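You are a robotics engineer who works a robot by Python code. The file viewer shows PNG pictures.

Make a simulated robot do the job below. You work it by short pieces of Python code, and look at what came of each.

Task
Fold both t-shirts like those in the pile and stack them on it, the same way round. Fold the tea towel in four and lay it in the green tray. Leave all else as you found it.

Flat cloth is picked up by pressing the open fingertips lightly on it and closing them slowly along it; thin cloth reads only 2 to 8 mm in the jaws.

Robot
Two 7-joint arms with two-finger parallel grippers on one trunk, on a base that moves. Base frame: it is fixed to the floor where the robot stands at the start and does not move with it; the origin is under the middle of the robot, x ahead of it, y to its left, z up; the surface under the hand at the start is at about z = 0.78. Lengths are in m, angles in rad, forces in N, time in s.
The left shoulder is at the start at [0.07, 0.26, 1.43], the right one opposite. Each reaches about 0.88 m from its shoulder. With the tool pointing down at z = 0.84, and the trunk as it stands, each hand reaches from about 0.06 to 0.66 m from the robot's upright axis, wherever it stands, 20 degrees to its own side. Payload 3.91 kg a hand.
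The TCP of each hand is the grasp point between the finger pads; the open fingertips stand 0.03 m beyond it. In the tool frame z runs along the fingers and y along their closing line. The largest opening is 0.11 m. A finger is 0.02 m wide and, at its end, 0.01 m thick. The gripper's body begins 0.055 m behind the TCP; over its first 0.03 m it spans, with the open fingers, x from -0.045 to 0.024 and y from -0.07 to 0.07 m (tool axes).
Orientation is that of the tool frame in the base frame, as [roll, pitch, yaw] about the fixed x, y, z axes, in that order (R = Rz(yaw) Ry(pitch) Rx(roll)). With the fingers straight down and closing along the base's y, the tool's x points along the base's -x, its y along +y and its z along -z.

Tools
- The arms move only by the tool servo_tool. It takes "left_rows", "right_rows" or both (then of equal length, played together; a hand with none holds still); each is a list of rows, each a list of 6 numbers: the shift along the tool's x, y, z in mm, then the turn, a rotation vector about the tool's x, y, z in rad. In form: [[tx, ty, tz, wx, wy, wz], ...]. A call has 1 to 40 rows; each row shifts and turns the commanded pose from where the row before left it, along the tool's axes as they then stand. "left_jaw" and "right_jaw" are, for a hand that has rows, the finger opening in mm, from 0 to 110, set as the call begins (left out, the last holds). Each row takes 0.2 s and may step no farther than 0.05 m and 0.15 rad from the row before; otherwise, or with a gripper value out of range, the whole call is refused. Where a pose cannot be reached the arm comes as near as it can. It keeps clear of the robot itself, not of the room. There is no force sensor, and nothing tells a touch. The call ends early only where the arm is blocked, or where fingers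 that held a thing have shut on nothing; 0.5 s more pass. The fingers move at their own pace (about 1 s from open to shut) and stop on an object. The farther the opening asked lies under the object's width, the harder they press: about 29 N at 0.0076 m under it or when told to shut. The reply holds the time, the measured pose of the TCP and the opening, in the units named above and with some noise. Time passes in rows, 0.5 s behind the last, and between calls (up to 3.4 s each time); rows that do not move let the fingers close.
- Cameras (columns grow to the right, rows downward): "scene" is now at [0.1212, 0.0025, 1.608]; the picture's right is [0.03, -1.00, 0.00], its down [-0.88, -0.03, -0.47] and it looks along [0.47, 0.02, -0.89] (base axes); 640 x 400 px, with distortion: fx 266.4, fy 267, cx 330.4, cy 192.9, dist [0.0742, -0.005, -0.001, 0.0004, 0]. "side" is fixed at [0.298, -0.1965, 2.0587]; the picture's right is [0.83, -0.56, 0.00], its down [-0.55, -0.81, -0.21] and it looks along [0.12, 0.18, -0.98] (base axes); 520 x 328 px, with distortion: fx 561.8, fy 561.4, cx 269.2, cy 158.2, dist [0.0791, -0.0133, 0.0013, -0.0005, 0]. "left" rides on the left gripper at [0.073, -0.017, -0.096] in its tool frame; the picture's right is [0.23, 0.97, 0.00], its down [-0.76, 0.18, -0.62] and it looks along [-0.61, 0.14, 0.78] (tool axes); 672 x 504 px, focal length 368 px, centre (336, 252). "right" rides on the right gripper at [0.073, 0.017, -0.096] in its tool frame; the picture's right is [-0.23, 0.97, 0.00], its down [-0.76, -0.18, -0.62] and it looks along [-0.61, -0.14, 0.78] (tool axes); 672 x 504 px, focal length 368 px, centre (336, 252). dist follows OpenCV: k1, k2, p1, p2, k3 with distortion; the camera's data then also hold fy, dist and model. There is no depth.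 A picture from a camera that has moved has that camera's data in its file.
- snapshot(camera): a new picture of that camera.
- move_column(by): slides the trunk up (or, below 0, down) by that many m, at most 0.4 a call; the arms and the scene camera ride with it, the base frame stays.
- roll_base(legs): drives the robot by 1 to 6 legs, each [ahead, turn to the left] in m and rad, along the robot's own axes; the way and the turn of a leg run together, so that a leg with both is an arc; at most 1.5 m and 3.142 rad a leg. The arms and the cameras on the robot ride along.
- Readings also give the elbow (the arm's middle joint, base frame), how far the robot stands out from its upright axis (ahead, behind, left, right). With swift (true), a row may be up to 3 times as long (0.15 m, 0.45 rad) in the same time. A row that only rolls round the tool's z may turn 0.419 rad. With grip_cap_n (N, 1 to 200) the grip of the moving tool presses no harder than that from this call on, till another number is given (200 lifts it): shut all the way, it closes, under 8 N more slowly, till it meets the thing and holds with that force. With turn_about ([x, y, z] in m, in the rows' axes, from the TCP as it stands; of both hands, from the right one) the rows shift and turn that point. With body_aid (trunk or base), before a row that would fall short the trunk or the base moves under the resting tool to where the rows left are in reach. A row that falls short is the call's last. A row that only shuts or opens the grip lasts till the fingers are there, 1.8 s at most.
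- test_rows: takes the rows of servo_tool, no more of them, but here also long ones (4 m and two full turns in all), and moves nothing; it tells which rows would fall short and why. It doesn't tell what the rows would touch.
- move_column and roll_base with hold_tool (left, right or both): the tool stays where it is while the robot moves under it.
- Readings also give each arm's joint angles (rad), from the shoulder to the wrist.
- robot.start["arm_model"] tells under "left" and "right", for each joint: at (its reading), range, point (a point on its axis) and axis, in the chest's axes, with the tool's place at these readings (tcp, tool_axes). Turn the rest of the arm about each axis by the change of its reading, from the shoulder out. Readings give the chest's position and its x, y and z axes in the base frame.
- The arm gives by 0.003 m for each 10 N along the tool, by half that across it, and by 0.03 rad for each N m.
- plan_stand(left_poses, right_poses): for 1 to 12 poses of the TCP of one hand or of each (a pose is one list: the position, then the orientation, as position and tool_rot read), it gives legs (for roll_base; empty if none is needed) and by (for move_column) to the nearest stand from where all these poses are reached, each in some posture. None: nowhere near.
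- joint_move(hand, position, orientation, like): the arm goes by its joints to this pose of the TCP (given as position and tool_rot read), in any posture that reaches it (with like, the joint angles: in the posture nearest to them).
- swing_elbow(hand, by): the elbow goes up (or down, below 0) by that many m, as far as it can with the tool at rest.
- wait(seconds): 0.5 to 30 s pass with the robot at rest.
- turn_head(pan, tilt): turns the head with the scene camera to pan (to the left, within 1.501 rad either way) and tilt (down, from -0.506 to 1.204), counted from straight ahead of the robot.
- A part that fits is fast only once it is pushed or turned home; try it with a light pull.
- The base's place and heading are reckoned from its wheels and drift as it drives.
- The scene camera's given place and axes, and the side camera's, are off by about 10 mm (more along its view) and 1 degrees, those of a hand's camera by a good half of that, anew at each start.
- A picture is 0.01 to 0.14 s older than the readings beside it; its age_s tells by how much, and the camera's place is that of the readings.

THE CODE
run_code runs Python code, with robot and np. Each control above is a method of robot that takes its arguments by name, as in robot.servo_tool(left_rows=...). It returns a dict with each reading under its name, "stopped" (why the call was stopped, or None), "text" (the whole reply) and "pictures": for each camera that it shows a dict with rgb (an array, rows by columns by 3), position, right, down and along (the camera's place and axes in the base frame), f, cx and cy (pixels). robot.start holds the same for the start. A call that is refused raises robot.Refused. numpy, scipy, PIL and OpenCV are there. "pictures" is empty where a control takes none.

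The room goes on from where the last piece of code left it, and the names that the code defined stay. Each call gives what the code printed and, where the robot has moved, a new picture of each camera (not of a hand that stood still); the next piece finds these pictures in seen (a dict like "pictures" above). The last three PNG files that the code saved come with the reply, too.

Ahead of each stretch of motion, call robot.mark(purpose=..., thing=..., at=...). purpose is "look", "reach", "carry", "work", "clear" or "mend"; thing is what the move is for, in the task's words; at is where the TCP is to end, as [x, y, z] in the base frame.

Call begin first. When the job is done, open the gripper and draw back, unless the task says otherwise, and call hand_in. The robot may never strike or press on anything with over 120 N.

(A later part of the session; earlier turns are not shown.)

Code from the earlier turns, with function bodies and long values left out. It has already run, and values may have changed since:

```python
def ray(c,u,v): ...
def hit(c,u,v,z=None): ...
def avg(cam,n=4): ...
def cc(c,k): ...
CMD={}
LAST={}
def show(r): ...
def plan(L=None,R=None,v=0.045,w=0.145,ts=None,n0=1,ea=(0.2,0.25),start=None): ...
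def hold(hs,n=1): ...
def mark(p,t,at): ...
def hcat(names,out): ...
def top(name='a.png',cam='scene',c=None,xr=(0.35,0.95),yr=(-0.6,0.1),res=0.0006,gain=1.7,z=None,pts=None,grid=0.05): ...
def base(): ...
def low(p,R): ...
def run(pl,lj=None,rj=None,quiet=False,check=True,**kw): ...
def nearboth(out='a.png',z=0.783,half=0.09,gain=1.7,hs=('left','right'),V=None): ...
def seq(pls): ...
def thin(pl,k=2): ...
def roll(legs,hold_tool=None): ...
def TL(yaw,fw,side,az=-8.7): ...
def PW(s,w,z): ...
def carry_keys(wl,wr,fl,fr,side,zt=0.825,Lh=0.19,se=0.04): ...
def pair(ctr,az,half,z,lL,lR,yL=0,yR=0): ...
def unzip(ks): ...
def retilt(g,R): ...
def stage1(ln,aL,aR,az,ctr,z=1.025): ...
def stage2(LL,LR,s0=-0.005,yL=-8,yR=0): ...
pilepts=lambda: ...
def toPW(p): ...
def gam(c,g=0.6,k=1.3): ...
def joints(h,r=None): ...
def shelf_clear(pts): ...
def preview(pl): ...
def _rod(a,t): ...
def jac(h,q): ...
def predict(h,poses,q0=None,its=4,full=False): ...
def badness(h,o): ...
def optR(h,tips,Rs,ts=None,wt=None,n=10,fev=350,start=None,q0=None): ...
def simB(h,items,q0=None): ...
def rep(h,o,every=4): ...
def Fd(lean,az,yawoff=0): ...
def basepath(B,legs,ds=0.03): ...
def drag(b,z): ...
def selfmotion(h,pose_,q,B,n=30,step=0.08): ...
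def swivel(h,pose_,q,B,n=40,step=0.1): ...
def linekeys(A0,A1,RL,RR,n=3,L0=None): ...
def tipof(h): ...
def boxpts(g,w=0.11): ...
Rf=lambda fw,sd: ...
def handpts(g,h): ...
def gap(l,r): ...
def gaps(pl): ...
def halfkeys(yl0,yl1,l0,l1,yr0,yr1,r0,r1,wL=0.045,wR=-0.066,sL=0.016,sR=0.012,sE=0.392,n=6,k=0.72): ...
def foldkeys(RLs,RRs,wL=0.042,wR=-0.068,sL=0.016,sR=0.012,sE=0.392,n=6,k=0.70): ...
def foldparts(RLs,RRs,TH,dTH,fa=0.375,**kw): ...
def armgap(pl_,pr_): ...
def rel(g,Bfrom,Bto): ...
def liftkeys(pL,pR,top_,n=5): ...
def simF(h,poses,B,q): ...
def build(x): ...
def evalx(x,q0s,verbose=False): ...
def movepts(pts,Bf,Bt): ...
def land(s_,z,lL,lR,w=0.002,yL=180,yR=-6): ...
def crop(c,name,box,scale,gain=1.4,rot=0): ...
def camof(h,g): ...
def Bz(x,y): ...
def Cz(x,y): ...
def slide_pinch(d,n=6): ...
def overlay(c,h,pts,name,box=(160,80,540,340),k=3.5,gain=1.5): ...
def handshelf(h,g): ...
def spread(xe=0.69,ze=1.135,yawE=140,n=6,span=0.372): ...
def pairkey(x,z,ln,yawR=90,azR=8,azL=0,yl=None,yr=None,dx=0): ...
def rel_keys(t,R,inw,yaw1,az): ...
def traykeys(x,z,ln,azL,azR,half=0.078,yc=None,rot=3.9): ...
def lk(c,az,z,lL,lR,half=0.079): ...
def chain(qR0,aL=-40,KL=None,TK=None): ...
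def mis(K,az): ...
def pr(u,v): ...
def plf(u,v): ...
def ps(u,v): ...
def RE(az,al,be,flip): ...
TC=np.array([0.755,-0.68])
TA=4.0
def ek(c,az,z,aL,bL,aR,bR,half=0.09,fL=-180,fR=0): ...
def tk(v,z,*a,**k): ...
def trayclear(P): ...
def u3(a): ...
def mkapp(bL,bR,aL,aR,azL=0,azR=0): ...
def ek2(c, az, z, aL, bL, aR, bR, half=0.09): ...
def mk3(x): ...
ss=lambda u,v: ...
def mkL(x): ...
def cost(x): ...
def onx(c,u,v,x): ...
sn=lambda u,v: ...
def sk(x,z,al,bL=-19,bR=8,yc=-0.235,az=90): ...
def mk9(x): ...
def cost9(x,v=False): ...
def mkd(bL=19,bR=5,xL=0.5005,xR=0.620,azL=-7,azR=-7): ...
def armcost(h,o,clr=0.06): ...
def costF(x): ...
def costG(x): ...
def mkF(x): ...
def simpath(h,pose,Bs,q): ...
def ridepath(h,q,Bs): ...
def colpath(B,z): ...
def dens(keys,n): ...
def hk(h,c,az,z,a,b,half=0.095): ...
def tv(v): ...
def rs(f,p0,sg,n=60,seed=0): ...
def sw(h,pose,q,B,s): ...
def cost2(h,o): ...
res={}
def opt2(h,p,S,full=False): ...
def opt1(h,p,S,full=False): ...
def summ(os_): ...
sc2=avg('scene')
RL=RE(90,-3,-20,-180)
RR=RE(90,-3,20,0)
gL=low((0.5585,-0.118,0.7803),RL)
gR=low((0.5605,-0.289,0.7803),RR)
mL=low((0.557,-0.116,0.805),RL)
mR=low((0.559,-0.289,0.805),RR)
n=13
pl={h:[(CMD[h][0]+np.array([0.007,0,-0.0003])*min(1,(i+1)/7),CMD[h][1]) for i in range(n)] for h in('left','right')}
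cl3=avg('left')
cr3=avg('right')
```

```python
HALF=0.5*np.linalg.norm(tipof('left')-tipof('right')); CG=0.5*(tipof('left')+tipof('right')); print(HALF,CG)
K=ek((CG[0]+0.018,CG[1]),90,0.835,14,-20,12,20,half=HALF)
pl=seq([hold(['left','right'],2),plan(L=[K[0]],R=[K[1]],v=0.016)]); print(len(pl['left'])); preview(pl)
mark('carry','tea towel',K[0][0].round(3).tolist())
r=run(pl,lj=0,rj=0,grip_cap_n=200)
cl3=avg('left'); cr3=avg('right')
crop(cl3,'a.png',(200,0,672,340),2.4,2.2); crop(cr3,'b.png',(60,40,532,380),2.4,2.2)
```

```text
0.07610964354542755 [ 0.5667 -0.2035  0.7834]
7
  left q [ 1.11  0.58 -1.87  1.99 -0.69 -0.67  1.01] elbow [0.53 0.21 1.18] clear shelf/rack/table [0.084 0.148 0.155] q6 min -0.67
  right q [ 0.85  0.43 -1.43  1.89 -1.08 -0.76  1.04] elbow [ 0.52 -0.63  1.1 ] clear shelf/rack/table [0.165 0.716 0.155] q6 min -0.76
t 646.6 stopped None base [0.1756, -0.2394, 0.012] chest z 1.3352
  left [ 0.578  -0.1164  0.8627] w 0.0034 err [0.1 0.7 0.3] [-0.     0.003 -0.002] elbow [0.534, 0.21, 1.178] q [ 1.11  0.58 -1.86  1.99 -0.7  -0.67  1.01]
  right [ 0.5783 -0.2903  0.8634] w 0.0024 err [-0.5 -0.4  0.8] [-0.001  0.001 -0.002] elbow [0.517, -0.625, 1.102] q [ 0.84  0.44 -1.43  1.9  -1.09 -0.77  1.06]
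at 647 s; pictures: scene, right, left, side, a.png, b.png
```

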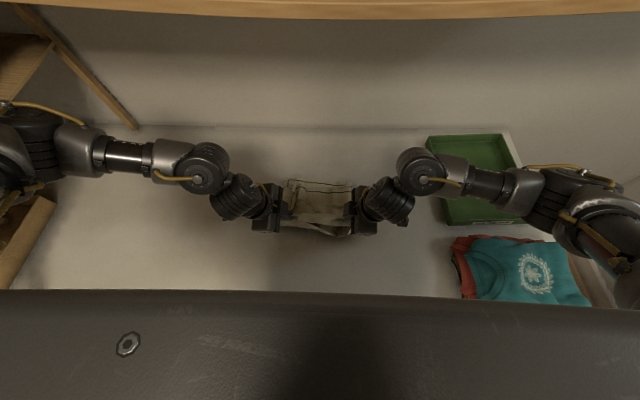

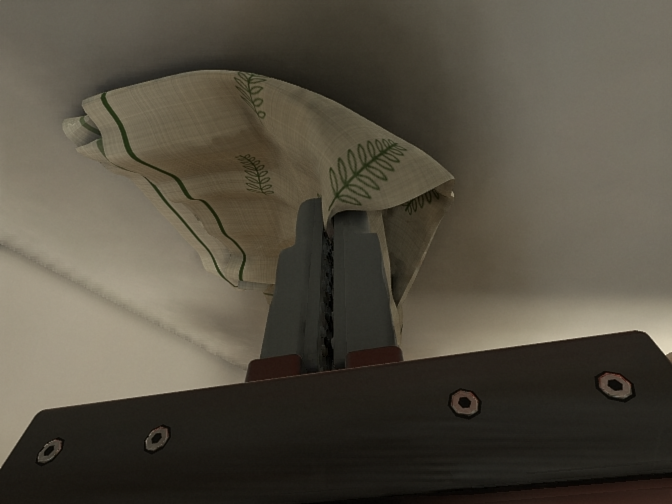

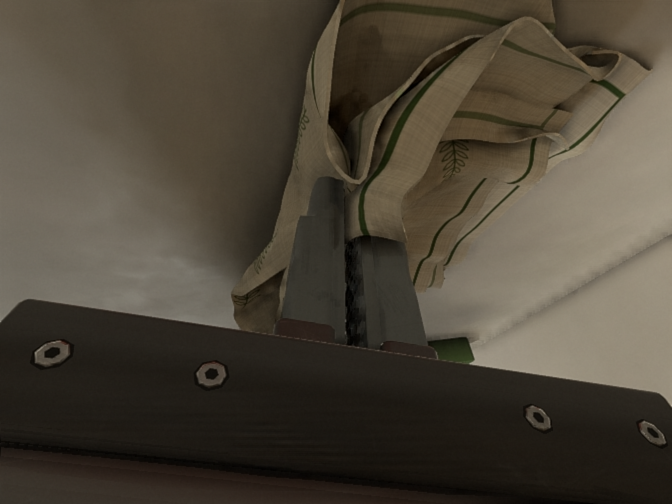

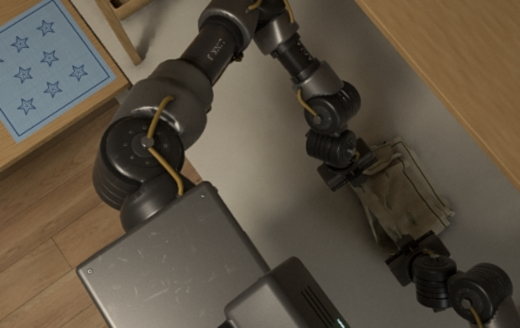

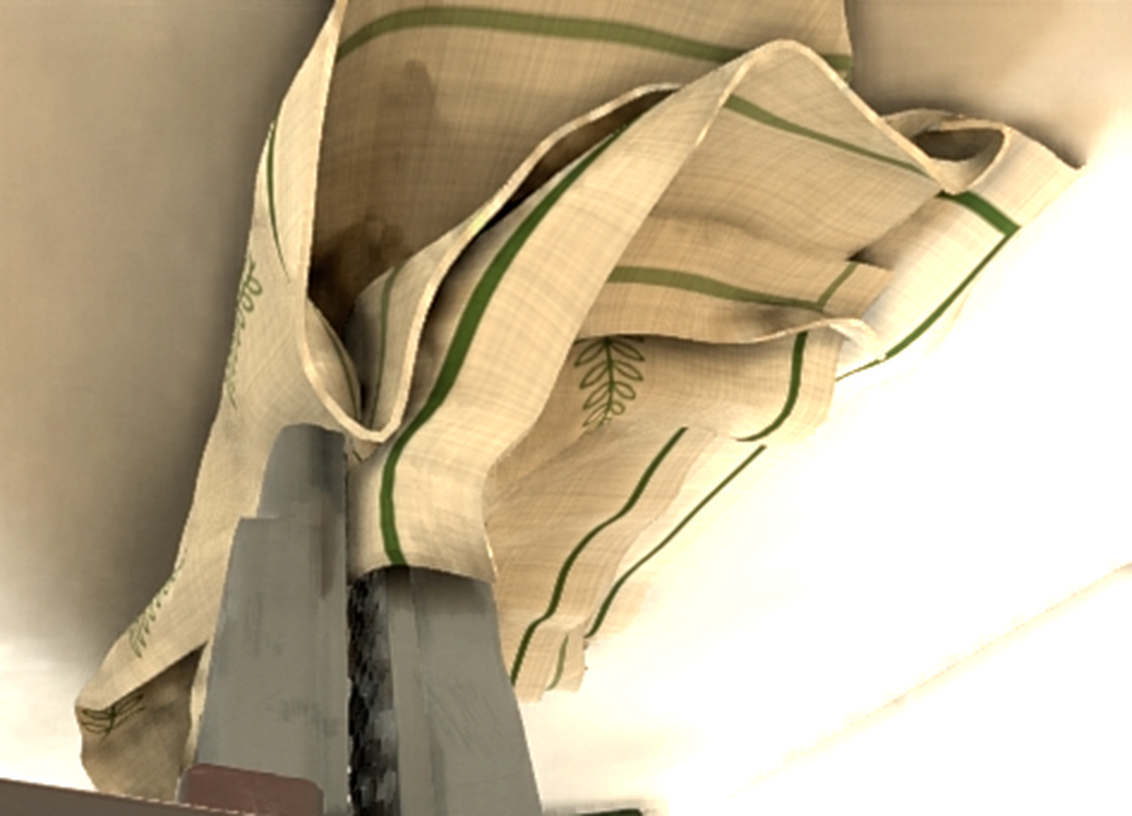

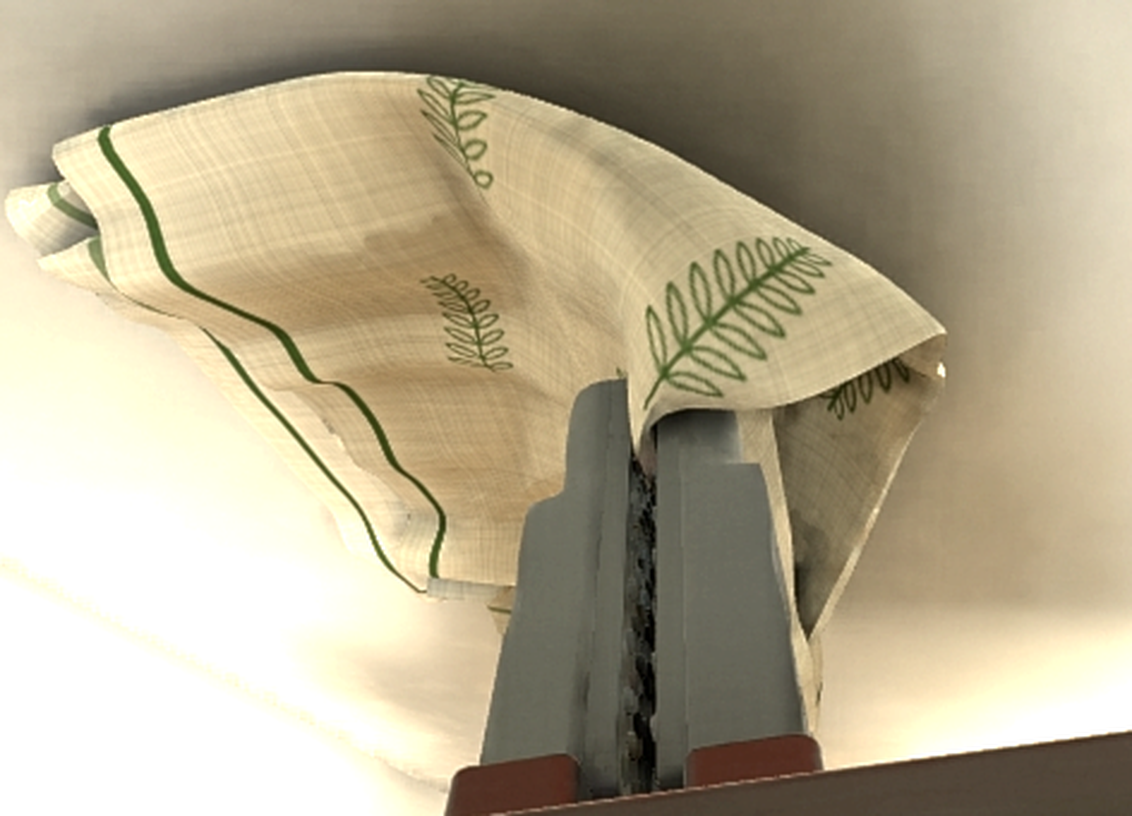

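```python
HALF=0.075
def hk(h,c,az,z,a,b,half=None):
    return ek(c,az,z,a,b,a,b,half=half or HALF)[0 if h=='left' else 1]
def tv(v,u=-0.0095): return TC+v*u3(TA+90)[:2]+u*u3(TA)[:2]
B0=(*base(),LAST['chest position'][2]); q0={h:np.array(LAST[h+'_joint angles']) for h in('left','right')}; cur=dict(CMD)
def opt3(h,p,S,full=False):
    legs,c1,c2,az2,zl=S
    a2,b2,a3,b3,a5,b5,s2=p; s2=max(0,s2)/20; b0=-20 if h=='left' else 20
    parts=[]; q=q0[h]
    def add(o):
        nonlocal q
        parts.append(o)
        if o: q=o[-1][0]
    K1=hk(h,c1,86,0.95,a2*0.75,b0*0.6+b2*0.4); K2=hk(h,c2,az2,zl,a2,b2)
    add(simF(h,dens([cur[h],K1,K2],8),B0,q))
    add(sw(h,K2,q,B0,s2))
    Bs=basepath(B0,legs); B2=Bs[-1]
    add(ridepath(h,q,Bs))
    K2r=rel(K2,B0,B2)
    K3=hk(h,tv(-0.095),TA,1.01,a3,b3); K4=hk(h,tv(-0.09),TA,0.95,a3*0.85,b3); K5=hk(h,tv(0.07),TA,0.81,a5,b5)
    P4=dens([K2r,K3,K4,K5],14)
    add(simF(h,P4,B2,q))
    o=sum(parts,[])
    tc=np.min([trayclear(handpts(g,h)) for g in P4],0)
    hs=min(handshelf(h,g) for g in [K2,K2r]+P4)
    c=cost2(h,o)+max(0,0.02-tc[0])*200+max(0,0.025-tc[1])*200+max(0,0.02-tc[2])*200+max(0,0.04-hs)*200+max(0,max(abs(a[0][6]) for a in o)-2.7)*20+max(0,0.6-min(a[0][3] for a in o))*10
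    c+=0.015*(abs(b5-b0)+abs(b3-b0)+abs(b2-b0))+0.02*abs(a5-15)+max(0,a5-24)*0.5+max(0,abs(b2)-30)*0.3+max(0,abs(b3)-30)*0.3+max(0,a2-68)*0.3+max(0,a3-62)*0.3+(0.5 if s2>0.05 else 0)
    if full: return c,parts,tc,hs,K2r,K2
    return c
S=([[0,-0.57],[0.06,-0.15]],(0.66,-0.195),(0.775,-0.14),70,1.03)
print(np.round(basepath(B0,S[0])[-1],3))
for h,p0,msk in(('left',[67,6,60,24,15,20,38],[1]*7),('right',[47,30,30,30,3,12,0],[1,1,1,1,1,1,0])):
    p,c=rs(lambda p:opt3(h,p,S),p0,8*np.array(msk),n=260)
    c,os_,tc,hs,K2r,K2=opt3(h,p,S,True); print(h,np.round(p),round(c,2),np.round(tc,3),round(hs,3),np.round(K2r[0],3))
    res['f',h]=(p,os_,K2); summ(os_)
    for o in os_:
        if o: rep(h,o,every=6)
print('gap',gap(res['f','left'][2],res['f','right'][2]))
```

```text
[ 0.224 -0.275 -0.708  1.335]
left [66. -4. 59. 16. 18. 17. 50.] 7.88 [0.032 0.168 0.058] 0.119 [ 0.795 -0.534  1.042]
   clr [0.06  0.07  0.146] qmin [ 0.27 -0.05 -1.91  0.92 -0.75 -1.19 -1.44] qmax [ 1.23  0.82 -0.08  2.21  0.36 -0.75  0.98] e 0.001 perpart [0.06, 0.06, 0.08, 0.06]
   l 0 [ 1.12  0.59 -1.86  2.09 -0.68 -0.84  0.98] elb [0.53 0.21 1.18] wr [ 0.52 -0.05  1.05] clr [0.08 0.14 0.22] e 0.0
   l 6 [ 1.17  0.77 -1.88  2.09  0.27 -0.93 -0.18] elb [0.5  0.27 1.21] wr [ 0.58 -0.01  1.11] clr [0.07 0.08 0.28] e 0.001
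   l 7 [ 1.23  0.81 -1.86  1.98  0.24 -0.76 -0.18] elb [0.5  0.28 1.23] wr [0.62 0.01 1.12] clr [0.06 0.07 0.28] e 0.001
   l 0 [ 1.23  0.8  -1.86  1.98  0.24 -0.76 -0.18] elb [0.5  0.28 1.23] wr [0.62 0.01 1.12] clr [0.06 0.07 0.28] e 0
   l 6 [ 0.77  0.79 -1.19  1.98 -0.06 -0.75 -0.39] elb [0.45 0.27 1.14] wr [0.62 0.01 1.12] clr [0.13 0.08 0.28] e 0
   l 12 [ 0.41  0.55 -0.55  1.97 -0.41 -0.78 -0.63] elb [0.4  0.21 1.04] wr [0.62 0.01 1.12] clr [0.14 0.14 0.2 ] e 0
   l 17 [ 0.27  0.21 -0.08  1.96 -0.75 -0.85 -0.88] elb [0.37 0.1  0.99] wr [0.62 0.01 1.12] clr [0.14 0.25 0.15] e 0
   l 0 [ 0.27  0.21 -0.08  1.96 -0.75 -0.85 -0.88] elb [0.4  0.08 0.99] wr [ 0.64 -0.03  1.12] clr [0.14 0.27 0.15] e 0
   l 6 [ 0.27  0.21 -0.08  1.96 -0.75 -0.85 -0.88] elb [ 0.55 -0.08  0.99] wr [ 0.7  -0.3   1.12] clr [0.12 0.42 0.15] e 0
   l 8 [ 0.27  0.21 -0.08  1.96 -0.75 -0.85 -0.88] elb [ 0.59 -0.15  0.99] wr [ 0.72 -0.37  1.12] clr [0.08 0.47 0.15] e 0
   l 0 [ 0.37  0.12 -0.16  1.8  -0.62 -0.88 -1.05] elb [ 0.6  -0.19  1.  ] wr [ 0.73 -0.43  1.12] clr [0.08 0.47 0.16] e 0.001
   l 6 [ 0.73 -0.04 -0.42  1.14 -0.32 -0.78 -1.38] elb [ 0.64 -0.32  1.07] wr [ 0.75 -0.6   1.11] clr [0.06 0.47 0.23] e 0.0
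   l 12 [ 0.66  0.03 -0.54  1.02 -0.36 -1.09 -1.43] elb [ 0.64 -0.29  1.05] wr [ 0.75 -0.57  1.02] clr [0.06 0.47 0.18] e 0.0
   l 13 [ 0.6   0.08 -0.52  1.11 -0.41 -1.19 -1.43] elb [ 0.63 -0.26  1.04] wr [ 0.75 -0.55  1.01] clr [0.07 0.47 0.18] e 0.001
right [47. 35. 42. 29.  6. 10.  0.] 4.25 [0.055 0.026 0.231] 0.099 [ 0.651 -0.624  1.047]
   clr [0.06  0.647 0.19 ] qmin [ 0.83 -0.1  -1.41  0.92 -1.16 -1.35  0.89] qmax [ 1.06  0.48 -0.94  2.13 -0.77 -0.85  1.21] e 0.001 perpart [0.06, None, 0.06, 0.1]
   r 0 [ 0.87  0.46 -1.41  1.99 -1.09 -0.85  1.08] elb [ 0.52 -0.63  1.11] wr [ 0.54 -0.36  1.06] clr [0.14 0.72 0.23] e 0.0
   r 6 [ 1.01  0.36 -1.33  2.03 -0.93 -1.21  0.98] elb [ 0.56 -0.6   1.15] wr [ 0.57 -0.31  1.15] clr [0.06 0.67 0.31] e 0.0
   r 7 [ 1.06  0.31 -1.38  1.95 -0.77 -1.24  0.89] elb [ 0.58 -0.58  1.16] wr [ 0.58 -0.28  1.15] clr [0.06 0.65 0.32] e 0.001
   r 0 [ 1.06  0.31 -1.38  1.95 -0.77 -1.24  0.89] elb [ 0.54 -0.61  1.16] wr [ 0.58 -0.32  1.15] clr [0.06 0.69 0.32] e 0
   r 6 [ 1.06  0.31 -1.38  1.95 -0.77 -1.24  0.89] elb [ 0.32 -0.76  1.16] wr [ 0.5  -0.52  1.15] clr [0.13 0.86 0.32] e 0
   r 8 [ 1.06  0.31 -1.38  1.95 -0.77 -1.24  0.89] elb [ 0.3  -0.79  1.16] wr [ 0.5  -0.58  1.15] clr [0.14 0.87 0.32] e 0
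   r 0 [ 1.05  0.34 -1.31  1.88 -0.83 -1.22  0.92] elb [ 0.29 -0.8   1.16] wr [ 0.51 -0.61  1.16] clr [0.13 0.87 0.32] e 0.001
   r 6 [ 0.99  0.28 -1.16  1.52 -0.94 -1.24  1.1 ] elb [ 0.3  -0.78  1.14] wr [ 0.56 -0.67  1.12] clr [0.12 0.87 0.28] e 0.0
   r 12 [ 0.84 -0.02 -0.98  1.01 -1.14 -1.06  1.19] elb [ 0.35 -0.68  1.1 ] wr [ 0.62 -0.62  1.03] clr [0.18 0.87 0.2 ] e 0.001
   r 13 [ 0.83 -0.1  -0.94  0.92 -1.16 -1.05  1.21] elb [ 0.37 -0.65  1.1 ] wr [ 0.63 -0.59  1.03] clr [0.19 0.87 0.19] e 0.001
gap 0.12342377787575519
at 647 s; pictures: none, as the robot has not moved
```

```python
Ka=(hk('left',(0.615,-0.203),90,0.90,38,-19),hk('right',(0.615,-0.203),90,0.90,27,23))
K1=(hk('left',(0.69,-0.19),85,0.99,60,-14),hk('right',(0.69,-0.19),85,0.99,42,28))
pl=plan(L=[Ka[0],K1[0]],R=[Ka[1],K1[1]],v=0.025,w=0.1); print(len(pl['left']),gaps(pl).min()); preview(pl)
def span(pl): return np.round([np.linalg.norm(a[0]+0.03*a[1][:,2]-b[0]-0.03*b[1][:,2]) for a,b in zip(pl['left'],pl['right'])],3)
print(span(pl))
mark('carry','tea towel',K1[0][0].round(3).tolist())
r=run(pl)
```

```text
14 0.126
  left q [ 0.9   0.69 -1.82  2.2   0.79 -1.09 -0.68] elbow [0.48 0.24 1.14] clear shelf/rack/table [0.087 0.108 0.202] q6 min -1.17
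  right q [ 0.95  0.49 -1.33  2.14 -0.88 -1.1   0.83] elbow [ 0.54 -0.65  1.14] clear shelf/rack/table [0.084 0.716 0.204] q6 min -1.1
[0.152 0.152 0.151 0.151 0.151 0.15  0.15  0.149 0.149 0.149 0.149 0.15  0.15  0.15 ]
t 649.8 stopped None base [0.1756, -0.2394, 0.012] chest z 1.3345
  left [ 0.671  -0.1045  1.0044] w 0.0034 err [-1.1  1.4 -0.2] [-0.003 -0.006  0.004] elbow [0.4759, 0.242, 1.13] q [ 0.88  0.69 -1.81  2.2   0.82 -1.08 -0.72]
  right [ 0.6634 -0.2771  1.0099] w 0.0024 err [-1.2  0.1  0.2] [ 0.    -0.002  0.003] elbow [0.536, -0.646, 1.139] q [ 0.95  0.49 -1.33  2.14 -0.89 -1.1   0.83]
at 650 s; pictures: scene, right, left, side
```

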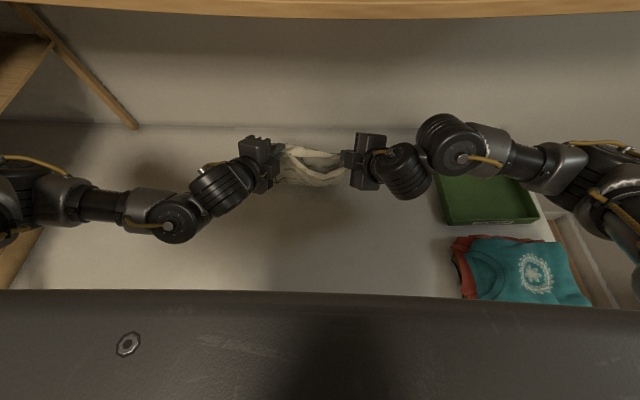

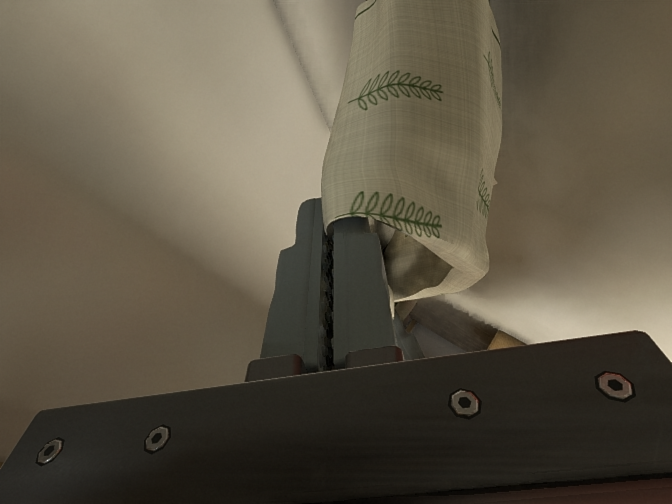

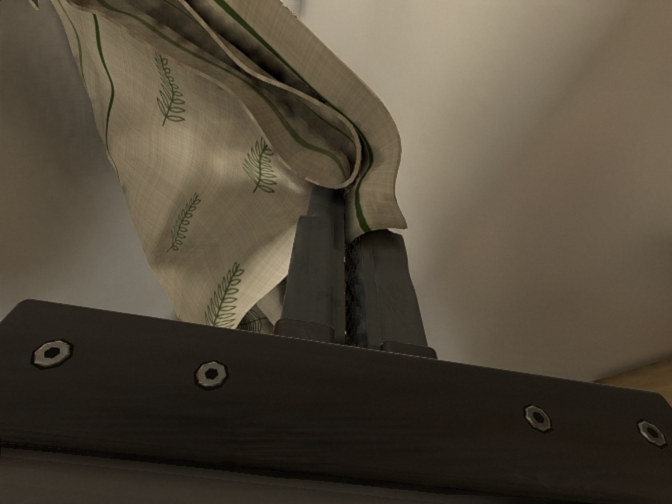

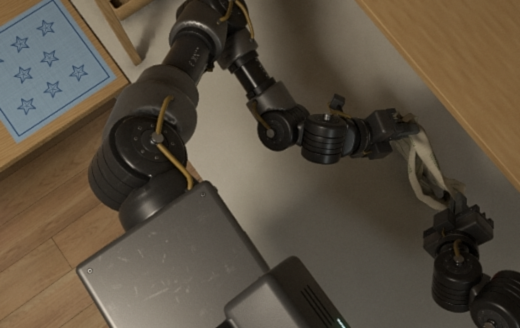

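```python
cl4=avg('left'); cr4=avg('right'); sc4=avg('scene'); sd4=avg('side')
crop(sc4,'l.png',(250,115,390,215),5,1.9); crop(sd4,'r.png',(370,100,480,230),4,2.0); hcat(['l.png','r.png'],'a.png')
crop(cl4,'b.png',(0,0,480,360),2.2,2.0); crop(cr4,'c.png',(240,0,600,340),2.4,2.0)
B0=(*base(),LAST['chest position'][2]); q0={h:np.array(LAST[h+'_joint angles']) for h in('left','right')}
rep('left',swivel('left',CMD['left'],q0['left'],B0,n=24,step=0.15),every=3)
```

```text
l 0 [ 0.89  0.68 -1.81  2.2   0.78 -1.09 -0.69] elb [0.48 0.24 1.13] wr [ 0.52 -0.05  1.1 ] clr [0.15 0.11 0.23] e 0
   l 3 [ 0.66  0.69 -1.48  2.2   0.59 -1.08 -0.76] elb [0.43 0.24 1.09] wr [ 0.52 -0.05  1.1 ] clr [0.18 0.11 0.23] e 0
   l 6 [ 0.44  0.63 -1.15  2.21  0.4  -1.07 -0.84] elb [0.39 0.23 1.05] wr [ 0.52 -0.05  1.1 ] clr [0.18 0.12 0.21] e 0
   l 9 [ 0.24  0.52 -0.84  2.21  0.19 -1.06 -0.92] elb [0.34 0.19 1.01] wr [ 0.52 -0.05  1.1 ] clr [0.18 0.15 0.17] e 0
   l 12 [ 0.08  0.35 -0.55  2.21 -0.04 -1.06 -1.02] elb [0.3  0.14 0.98] wr [ 0.52 -0.05  1.1 ] clr [0.18 0.21 0.14] e 0
   l 15 [-0.02  0.13 -0.28  2.21 -0.29 -1.06 -1.12] elb [0.26 0.07 0.96] wr [ 0.52 -0.05  1.1 ] clr [0.18 0.28 0.12] e 0
   l 18 [-0.06 -0.11 -0.03  2.2  -0.55 -1.07 -1.22] elb [ 0.25 -0.02  0.96] wr [ 0.52 -0.05  1.1 ] clr [0.18 0.32 0.12] e 0
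   l 21 [-0.05 -0.35  0.23  2.2  -0.8  -1.09 -1.32] elb [ 0.26 -0.1   0.98] wr [ 0.52 -0.05  1.1 ] clr [0.18 0.32 0.14] e 0
   l 23 [-0.01 -0.5   0.41  2.2  -0.97 -1.1  -1.38] elb [ 0.27 -0.15  1.  ] wr [ 0.52 -0.05  1.1 ] clr [0.18 0.32 0.16] e 0
at 651 s; pictures: a.png, b.png, c.png
```

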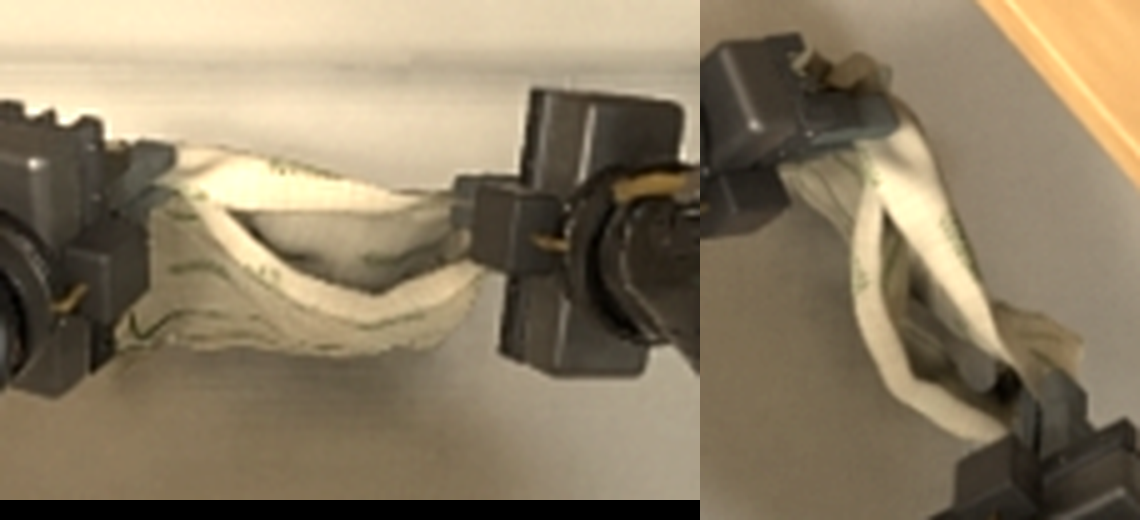

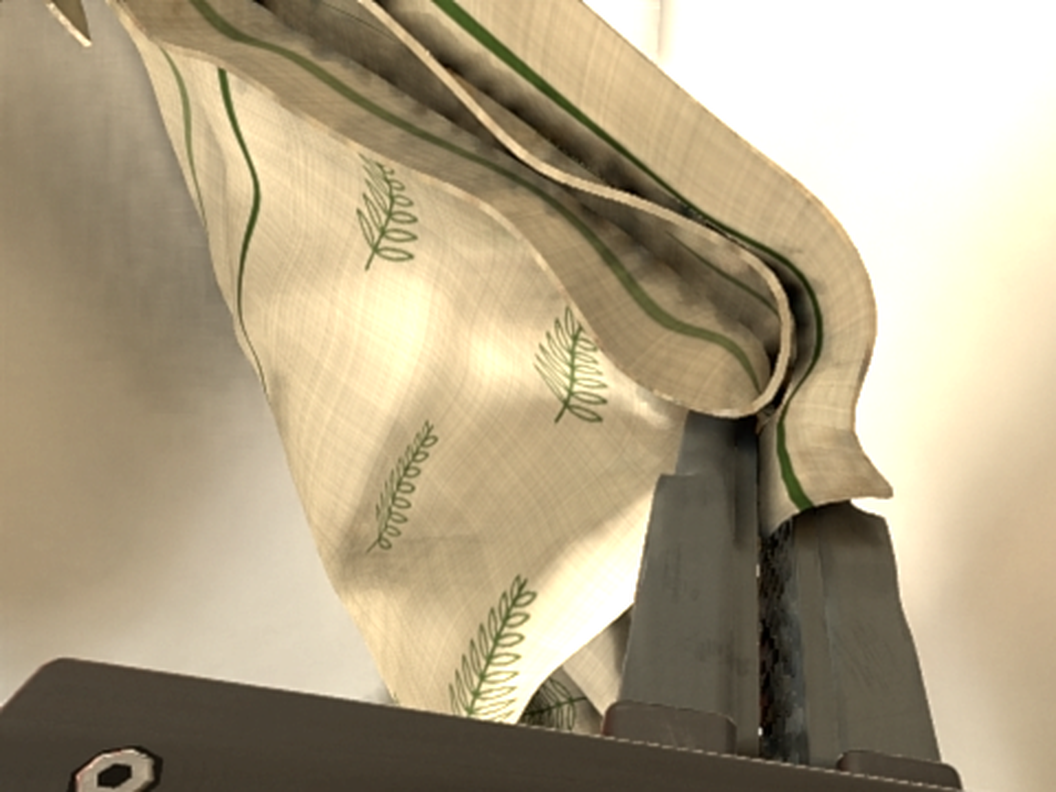

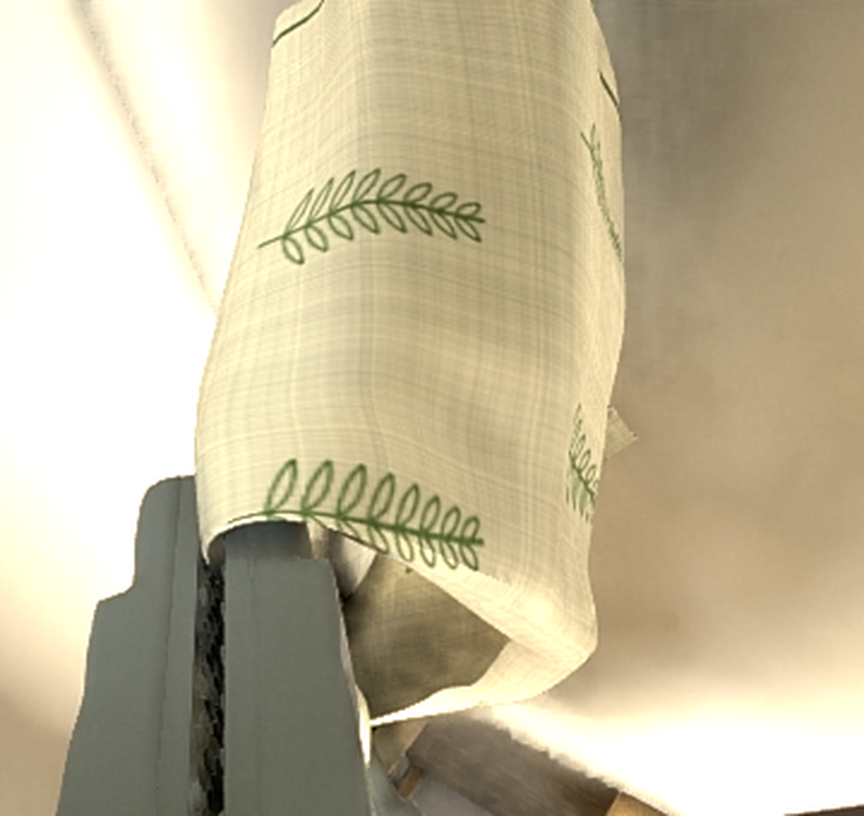

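```python
c=cc(sc4,'scene')
for u,v in((300,185),(325,186),(276,183)):
    d=ray(c,u,v)
    print([np.round(c['position']+d*(x-c['position'][0])/d[0],3) for x in(0.65,0.67,0.69)])
mark('carry','tea towel',CMD['left'][0].round(3).tolist())
r=robot.swing_elbow(hand='left',by=-0.155); print(r['stopped']); show(r)
```

```text
[array([ 0.65 , -0.155,  0.893]), array([ 0.67 , -0.15 ,  0.859]), array([ 0.69 , -0.145,  0.824])]
[array([ 0.65 , -0.222,  0.894]), array([ 0.67 , -0.221,  0.859]), array([ 0.69 , -0.22 ,  0.824])]
[array([ 0.65 , -0.092,  0.899]), array([ 0.67 , -0.083,  0.864]), array([ 0.69 , -0.075,  0.83 ])]
None
t 652.8 stopped None base [0.1756, -0.2394, 0.012] chest z 1.3348
  left [ 0.6716 -0.1049  1.0047] w 0.0034 err [-0.5  1.   0.1] [-0.001 -0.001  0.001] elbow [0.3, 0.146, 0.98] q [ 0.09  0.37 -0.57  2.21 -0.01 -1.05 -1.01]
  right [ 0.6633 -0.277   1.0096] w 0.0024 err [-1.3  0.2 -0.1] [-0.    -0.     0.004] elbow [0.537, -0.646, 1.141] q [ 0.96  0.49 -1.34  2.14 -0.88 -1.1   0.83]
at 653 s; pictures: scene, side
```

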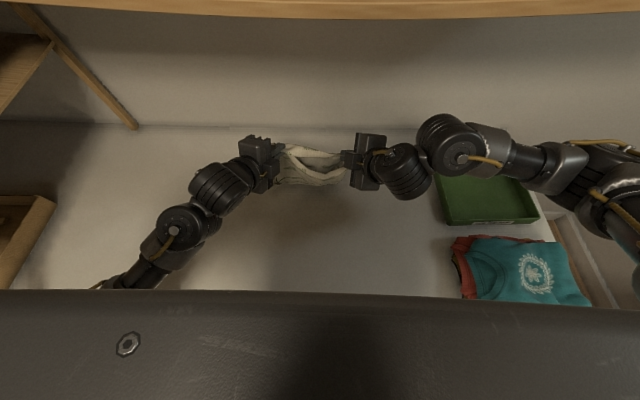

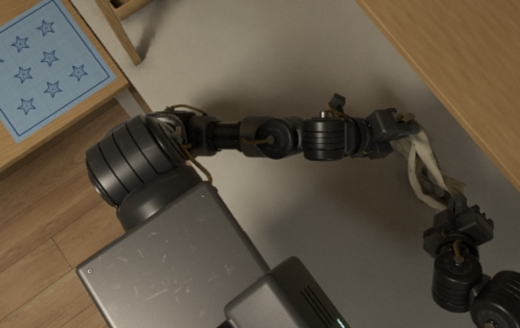

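```python
B0=(*base(),LAST['chest position'][2]); q0={h:np.array(LAST[h+'_joint angles']) for h in('left','right')}; cur=dict(CMD)
def opt4(h,p,S,full=False):
    legs,c2,az2,zl=S
    a2,b2,a3,b3,a5,b5=p; b0=-20 if h=='left' else 20
    parts=[]; q=q0[h]
    def add(o):
        nonlocal q
        parts.append(o)
        if o: q=o[-1][0]
    K2=hk(h,c2,az2,zl,a2,b2)
    add(simF(h,dens([cur[h],K2],5),B0,q))
    Bs=basepath(B0,legs); B2=Bs[-1]
    add(ridepath(h,q,Bs))
    K2r=rel(K2,B0,B2)
    K3=hk(h,tv(-0.09),TA,1.02,a3,b3); K4=hk(h,tv(-0.085),TA,0.96,a3*0.85,b3); K5=hk(h,tv(0.07),TA,0.81,a5,b5)
    P4=dens([K2r,K3,K4,K5],14)
    add(simF(h,P4,B2,q))
    o=sum(parts,[])
    tc=np.min([trayclear(handpts(g,h)) for g in P4],0)
    hs=min(handshelf(h,g) for g in [K2,K2r]+P4)
    c=cost2(h,o)+max(0,0.02-tc[0])*200+max(0,0.025-tc[1])*200+max(0,0.02-tc[2])*200+max(0,0.04-hs)*200+max(0,max(abs(a[0][6]) for a in o)-2.7)*20+max(0,0.6-min(a[0][3] for a in o))*10
    c+=0.015*(abs(b5-b0)+abs(b3-b0)+abs(b2-b0))+0.02*abs(a5-15)+max(0,a5-24)*0.5+max(0,abs(b2)-30)*0.3+max(0,abs(b3)-30)*0.3+max(0,a2-68)*0.3+max(0,a3-62)*0.3
    if full: return c,parts,tc,hs,K2r,K2
    return c
S=([[0.053,-0.76]],(0.775,-0.135),72,1.04)
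print(np.round(basepath(B0,S[0])[-1],3))
for h,p0 in(('left',[66,-4,59,16,18,17]),('right',[47,33,42,29,6,10])):
    p,c=rs(lambda p:opt4(h,p,S),p0,7,n=220)
    c,os_,tc,hs,K2r,K2=opt4(h,p,S,True); print(h,np.round(p),round(c,2),np.round(tc,3),round(hs,3),np.round(K2r[0]+0.03*K2r[1][:,2],3))
    res['f',h]=(p,os_,K2); summ(os_)
    for o in os_:
        if o: rep(h,o,every=20)
print('gap',gap(res['f','left'][2],res['f','right'][2]))
```

```text
[ 0.224 -0.258 -0.748  1.335]
left [68. 13. 54. 21. 15. 13.] 3.3 [0.041 0.179 0.055] 0.104 [ 0.796 -0.56   1.04 ]
   clr [0.06  0.214 0.135] qmin [ 0.12 -0.08 -0.58  0.91 -0.38 -1.25 -1.66] qmax [ 0.76  0.32 -0.34  2.18  0.54 -0.91 -1.15] e 0.001 perpart [0.13, 0.08, 0.06]
   l 0 [ 0.12  0.32 -0.56  2.18  0.09 -1.07 -1.15] elb [0.31 0.13 0.98] wr [ 0.53 -0.05  1.1 ] clr [0.17 0.21 0.14] e 0.0
   l 4 [ 0.26  0.21 -0.58  2.03  0.54 -1.02 -1.66] elb [0.36 0.09 0.98] wr [ 0.59 -0.05  1.12] clr [0.13 0.26 0.14] e 0.0
   l 0 [ 0.26  0.21 -0.58  2.03  0.54 -1.02 -1.66] elb [0.4  0.07 0.98] wr [ 0.62 -0.09  1.12] clr [0.13 0.28 0.14] e 0
   l 7 [ 0.26  0.21 -0.58  2.03  0.54 -1.02 -1.66] elb [ 0.58 -0.15  0.98] wr [ 0.66 -0.41  1.12] clr [0.08 0.46 0.14] e 0
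   l 0 [ 0.38  0.15 -0.57  1.85  0.38 -1.02 -1.57] elb [ 0.6  -0.2   0.99] wr [ 0.67 -0.46  1.13] clr [0.08 0.46 0.15] e 0.001
   l 13 [ 0.61  0.01 -0.34  1.03 -0.38 -1.25 -1.61] elb [ 0.62 -0.28  1.04] wr [ 0.76 -0.55  1.02] clr [0.06 0.46 0.18] e 0.001
right [51. 33. 30. 30.  0. 13.] 3.66 [0.058 0.025 0.234] 0.081 [ 0.664 -0.631  1.04 ]
   clr [0.061 0.638 0.19 ] qmin [ 0.84 -0.1  -1.4   0.85 -1.31 -1.31  0.8 ] qmax [ 1.07  0.45 -0.83  2.12 -0.73 -0.94  1.16] e 0.002 perpart [0.06, 0.06, 0.08]
   r 0 [ 0.97  0.45 -1.33  2.12 -0.89 -1.15  0.86] elb [ 0.55 -0.63  1.14] wr [ 0.55 -0.34  1.14] clr [0.08 0.7  0.3 ] e 0.001
   r 4 [ 1.07  0.29 -1.4   1.95 -0.73 -1.31  0.8 ] elb [ 0.58 -0.57  1.16] wr [ 0.58 -0.27  1.16] clr [0.06 0.64 0.32] e 0.002
   r 0 [ 1.07  0.29 -1.4   1.95 -0.73 -1.31  0.8 ] elb [ 0.55 -0.61  1.16] wr [ 0.58 -0.31  1.16] clr [0.06 0.68 0.32] e 0
   r 7 [ 1.07  0.29 -1.4   1.95 -0.73 -1.31  0.8 ] elb [ 0.28 -0.77  1.16] wr [ 0.49 -0.56  1.16] clr [0.15 0.85 0.32] e 0
   r 0 [ 1.02  0.31 -1.25  1.87 -0.83 -1.25  0.82] elb [ 0.27 -0.77  1.15] wr [ 0.5  -0.6   1.16] clr [0.14 0.85 0.31] e 0.0
   r 13 [ 0.84 -0.1  -0.87  0.85 -1.12 -0.94  1.07] elb [ 0.35 -0.65  1.1 ] wr [ 0.62 -0.62  1.02] clr [0.19 0.85 0.19] e 0.0
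gap 0.08722931108613298
at 653 s; pictures: none, as the robot has not moved
```

```python
K2=(hk('left',S[1],S[2],S[3],66,3),hk('right',S[1],S[2],S[3],50,33))
pl=plan(L=[K2[0]],R=[K2[1]],v=0.025,w=0.09); print(len(pl['left']),gaps(pl).min(),span(pl)); preview(pl)
mark('carry','tea towel',[0.80,-0.56,1.05])
r=run(pl)
q={h:np.array(LAST[h+'_joint angles']) for h in('left','right')}
Bs=basepath((*base(),LAST['chest position'][2]),S[0])
cl_={h:np.min([shelf_clear(a[1]) for a in ridepath(h,q[h],Bs)],0) for h in q}; print(cl_)
assert min(v.min() for v in cl_.values())>0.045 and LAST['left_grip_width']>0.003
r=roll(S[0])
```

```text
7 0.108 [0.15  0.149 0.149 0.149 0.149 0.15  0.15 ]
  left q [ 0.33  0.43 -0.5   2.04 -0.19 -1.   -0.9 ] elbow [0.38 0.17 1.01] clear shelf/rack/table [0.126 0.178 0.142] q6 min -1.06
  right q [ 1.06  0.28 -1.36  1.94 -0.8  -1.28  0.84] elbow [ 0.58 -0.57  1.16] clear shelf/rack/table [0.055 0.64  0.301] q6 min -1.28
t 654.7 stopped None base [0.1756, -0.2394, 0.012] chest z 1.3348
  left [ 0.771  -0.0564  1.0529] w 0.0034 err [-0.7  0.3  0.7] [ 0.001 -0.002 -0.001] elbow [0.381, 0.171, 1.013] q [ 0.33  0.43 -0.5   2.04 -0.19 -1.   -0.9 ]
  right [ 0.7265 -0.2159  1.0559] w 0.0024 err [-1.9  0.  -0.3] [ 0.002 -0.001 -0.   ] elbow [0.5759, -0.569, 1.159] q [ 1.06  0.28 -1.36  1.95 -0.81 -1.29  0.86]
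{'left': array([0.0602, 0.2004, 0.1732]), 'right': array([0.0557, 0.6771, 0.3191])}
t 657.8 stopped None base [0.2229, -0.2595, -0.773] chest z 1.3348
  left [ 0.774  -0.5465  1.0521] w 0.0034 err [0. 0. 0.] [0. 0. 0.] elbow [0.656, -0.111, 1.013] q [ 0.33  0.43 -0.5   2.04 -0.18 -1.   -0.9 ]
  right [ 0.6307 -0.6293  1.0562] w 0.0024 err [0. 0. 0.] [0. 0. 0.] elbow [0.274, -0.774, 1.159] q [ 1.06  0.28 -1.36  1.95 -0.82 -1.28  0.86]
at 658 s; pictures: scene, right, left, side
```

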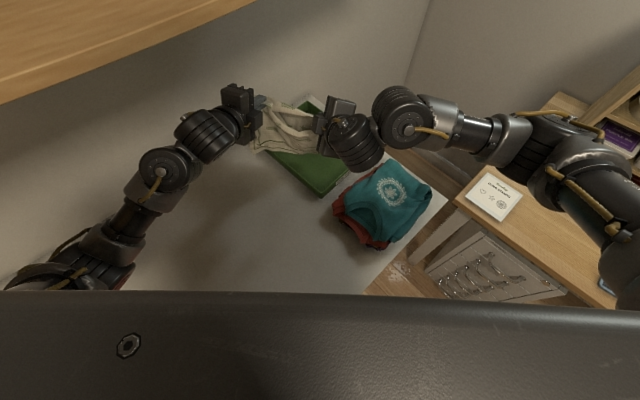

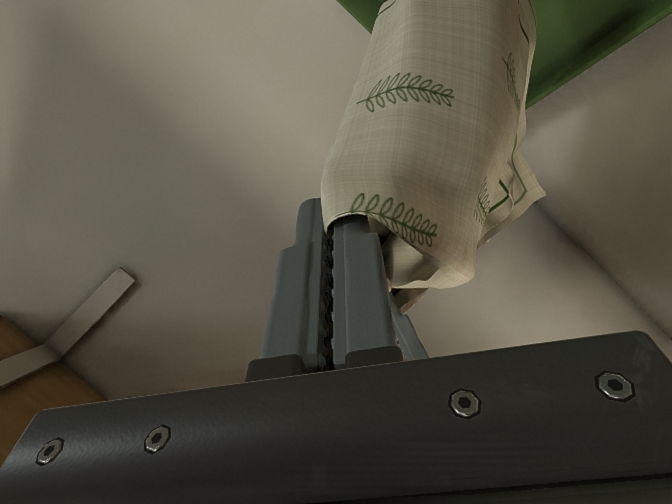

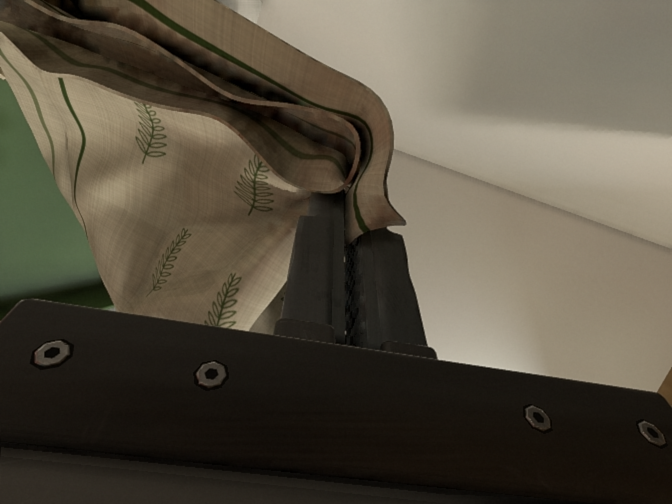

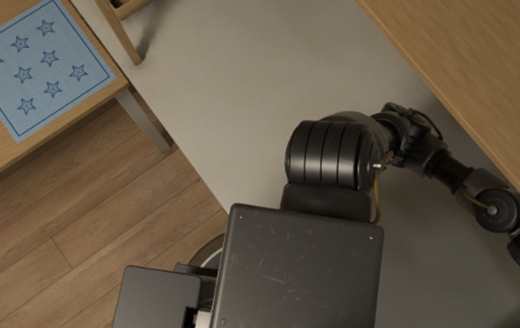

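```python
sc5=avg('scene')
crop(sc5,'a.png',(240,80,370,210),7,2.0)
# earlier unobstructed view
top('l.png','scene',c=sc4,xr=(0.55,0.95),yr=(-0.87,-0.5),res=0.0007,gain=2.0,z=0.825)
top('r.png','scene',c=sc5,xr=(0.55,0.95),yr=(-0.87,-0.5),res=0.0007,gain=2.0,z=0.825)
hcat(['l.png','r.png'],'b.png')
top('l.png','scene',c=sc2,xr=(0.55,0.95),yr=(-0.87,-0.5),res=0.0007,gain=2.0,z=0.825)
top('r.png','scene',c=sc5,xr=(0.25,0.65),yr=(-0.87,-0.5),res=0.0007,gain=2.0,z=0.85)
hcat(['l.png','r.png'],'c.png')
```

```text
at 659 s; pictures: a.png, b.png, c.png
```

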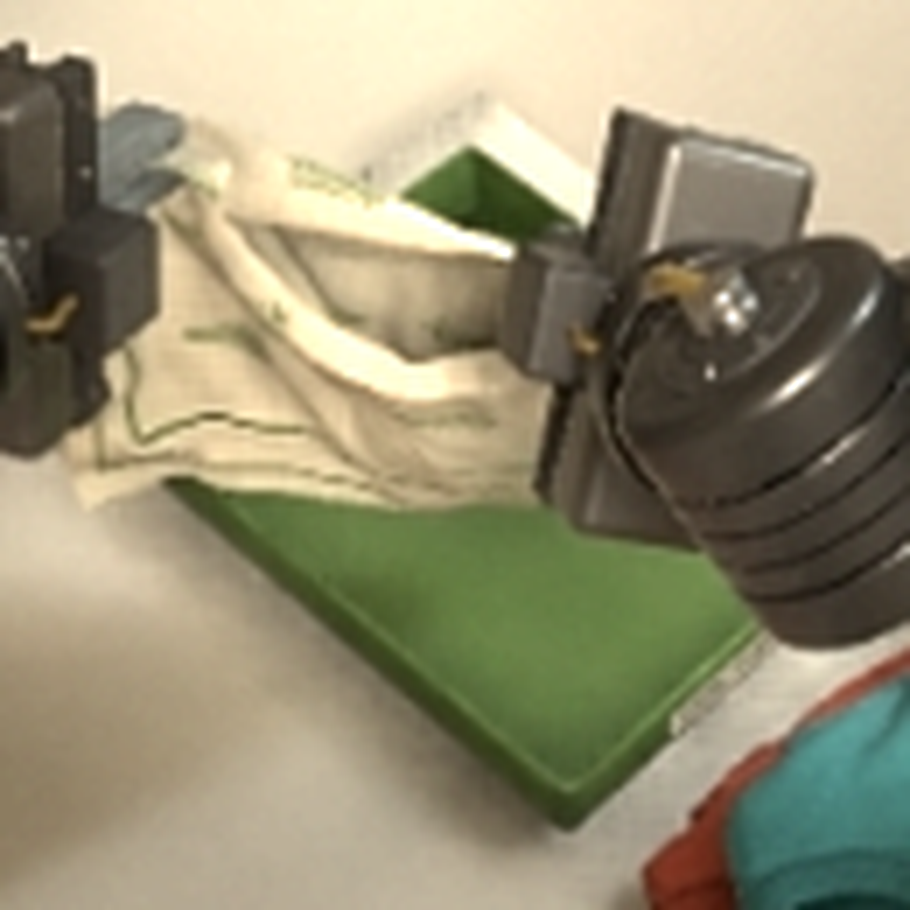

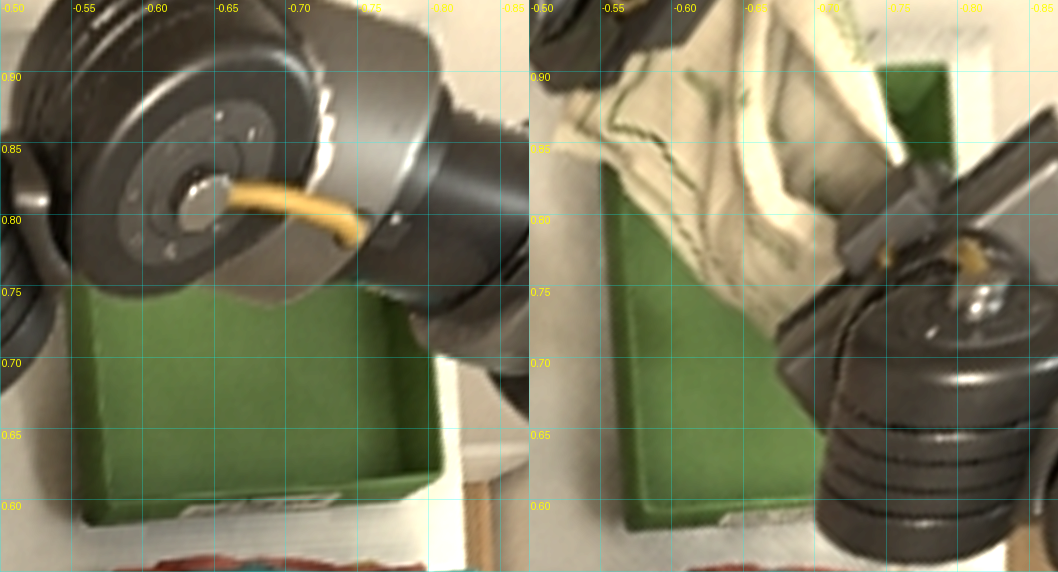

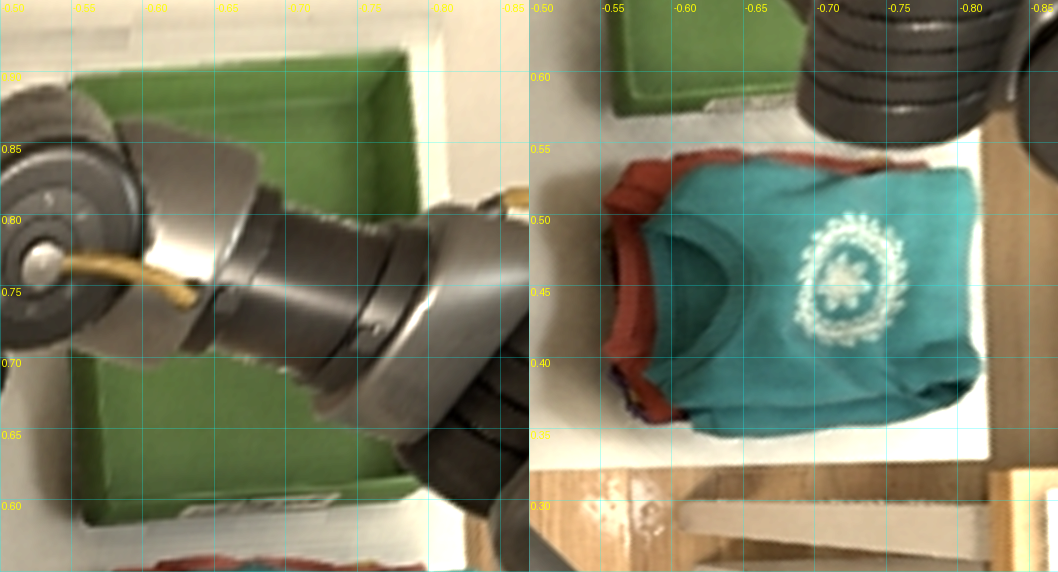

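```python
c5=cc(sc5,'scene'); c2=cc(sc2,'scene'); c4=cc(sc4,'scene')
def px(u,v): return (240+u/7-0.5,80+v/7-0.5)
print('near-left base',hit(c5,*px(567,831),z=0.7805).round(3))
for z in(0.81,0.82,0.83): print(z,'near-left rim',hit(c5,*px(565,797),z=z).round(3),'far-right rim',hit(c5,*px(470,146),z=z).round(3))
print('far-right floor',hit(c5,*px(478,222),z=0.785).round(3))
def p2(u,v): return (400+u/4.5-0.5,110+v/4.5-0.5)
print('old far-right floor',hit(c2,*p2(430,143),z=0.785).round(3),'old near-left base',hit(c2,*p2(218,520),z=0.7805).round(3))
for z in(0.81,0.82,0.83): print(z,'old far-right rim',hit(c2,*p2(457,104),z=z).round(3),'far-left',hit(c2,*p2(130,117),z=z).round(3),'near-left',hit(c2,*p2(238,493),z=z).round(3))
top('a.png','scene',c=sc4,xr=(0.55,0.8),yr=(-0.87,-0.55),res=0.0004,gain=2.2,z=0.785,grid=0.02)
for h in('left','right'): print(h,tipof(h).round(3))
```

```text
near-left base [ 0.597 -0.583  0.78 ]
0.81 near-left rim [ 0.598 -0.584  0.81 ] far-right rim [ 0.919 -0.801  0.81 ]
0.82 near-left rim [ 0.594 -0.58   0.82 ] far-right rim [ 0.91  -0.795  0.82 ]
0.83 near-left rim [ 0.59  -0.577  0.83 ] far-right rim [ 0.901 -0.788  0.83 ]
far-right floor [ 0.896 -0.785  0.785]
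old far-right floor [ 0.913 -0.787  0.785] old near-left base [ 0.601 -0.582  0.78 ]
0.81 old far-right rim [ 0.929 -0.796  0.81 ] far-left [ 0.909 -0.557  0.81 ] near-left [ 0.607 -0.584  0.81 ]
0.82 old far-right rim [ 0.92  -0.788  0.82 ] far-left [ 0.901 -0.553  0.82 ] near-left [ 0.603 -0.579  0.82 ]
0.83 old far-right rim [ 0.911 -0.78   0.83 ] far-left [ 0.892 -0.548  0.83 ] near-left [ 0.598 -0.574  0.83 ]
left [ 0.788 -0.57   1.04 ]
right [ 0.654 -0.639  1.04 ]
at 659 s; pictures: a.png
```

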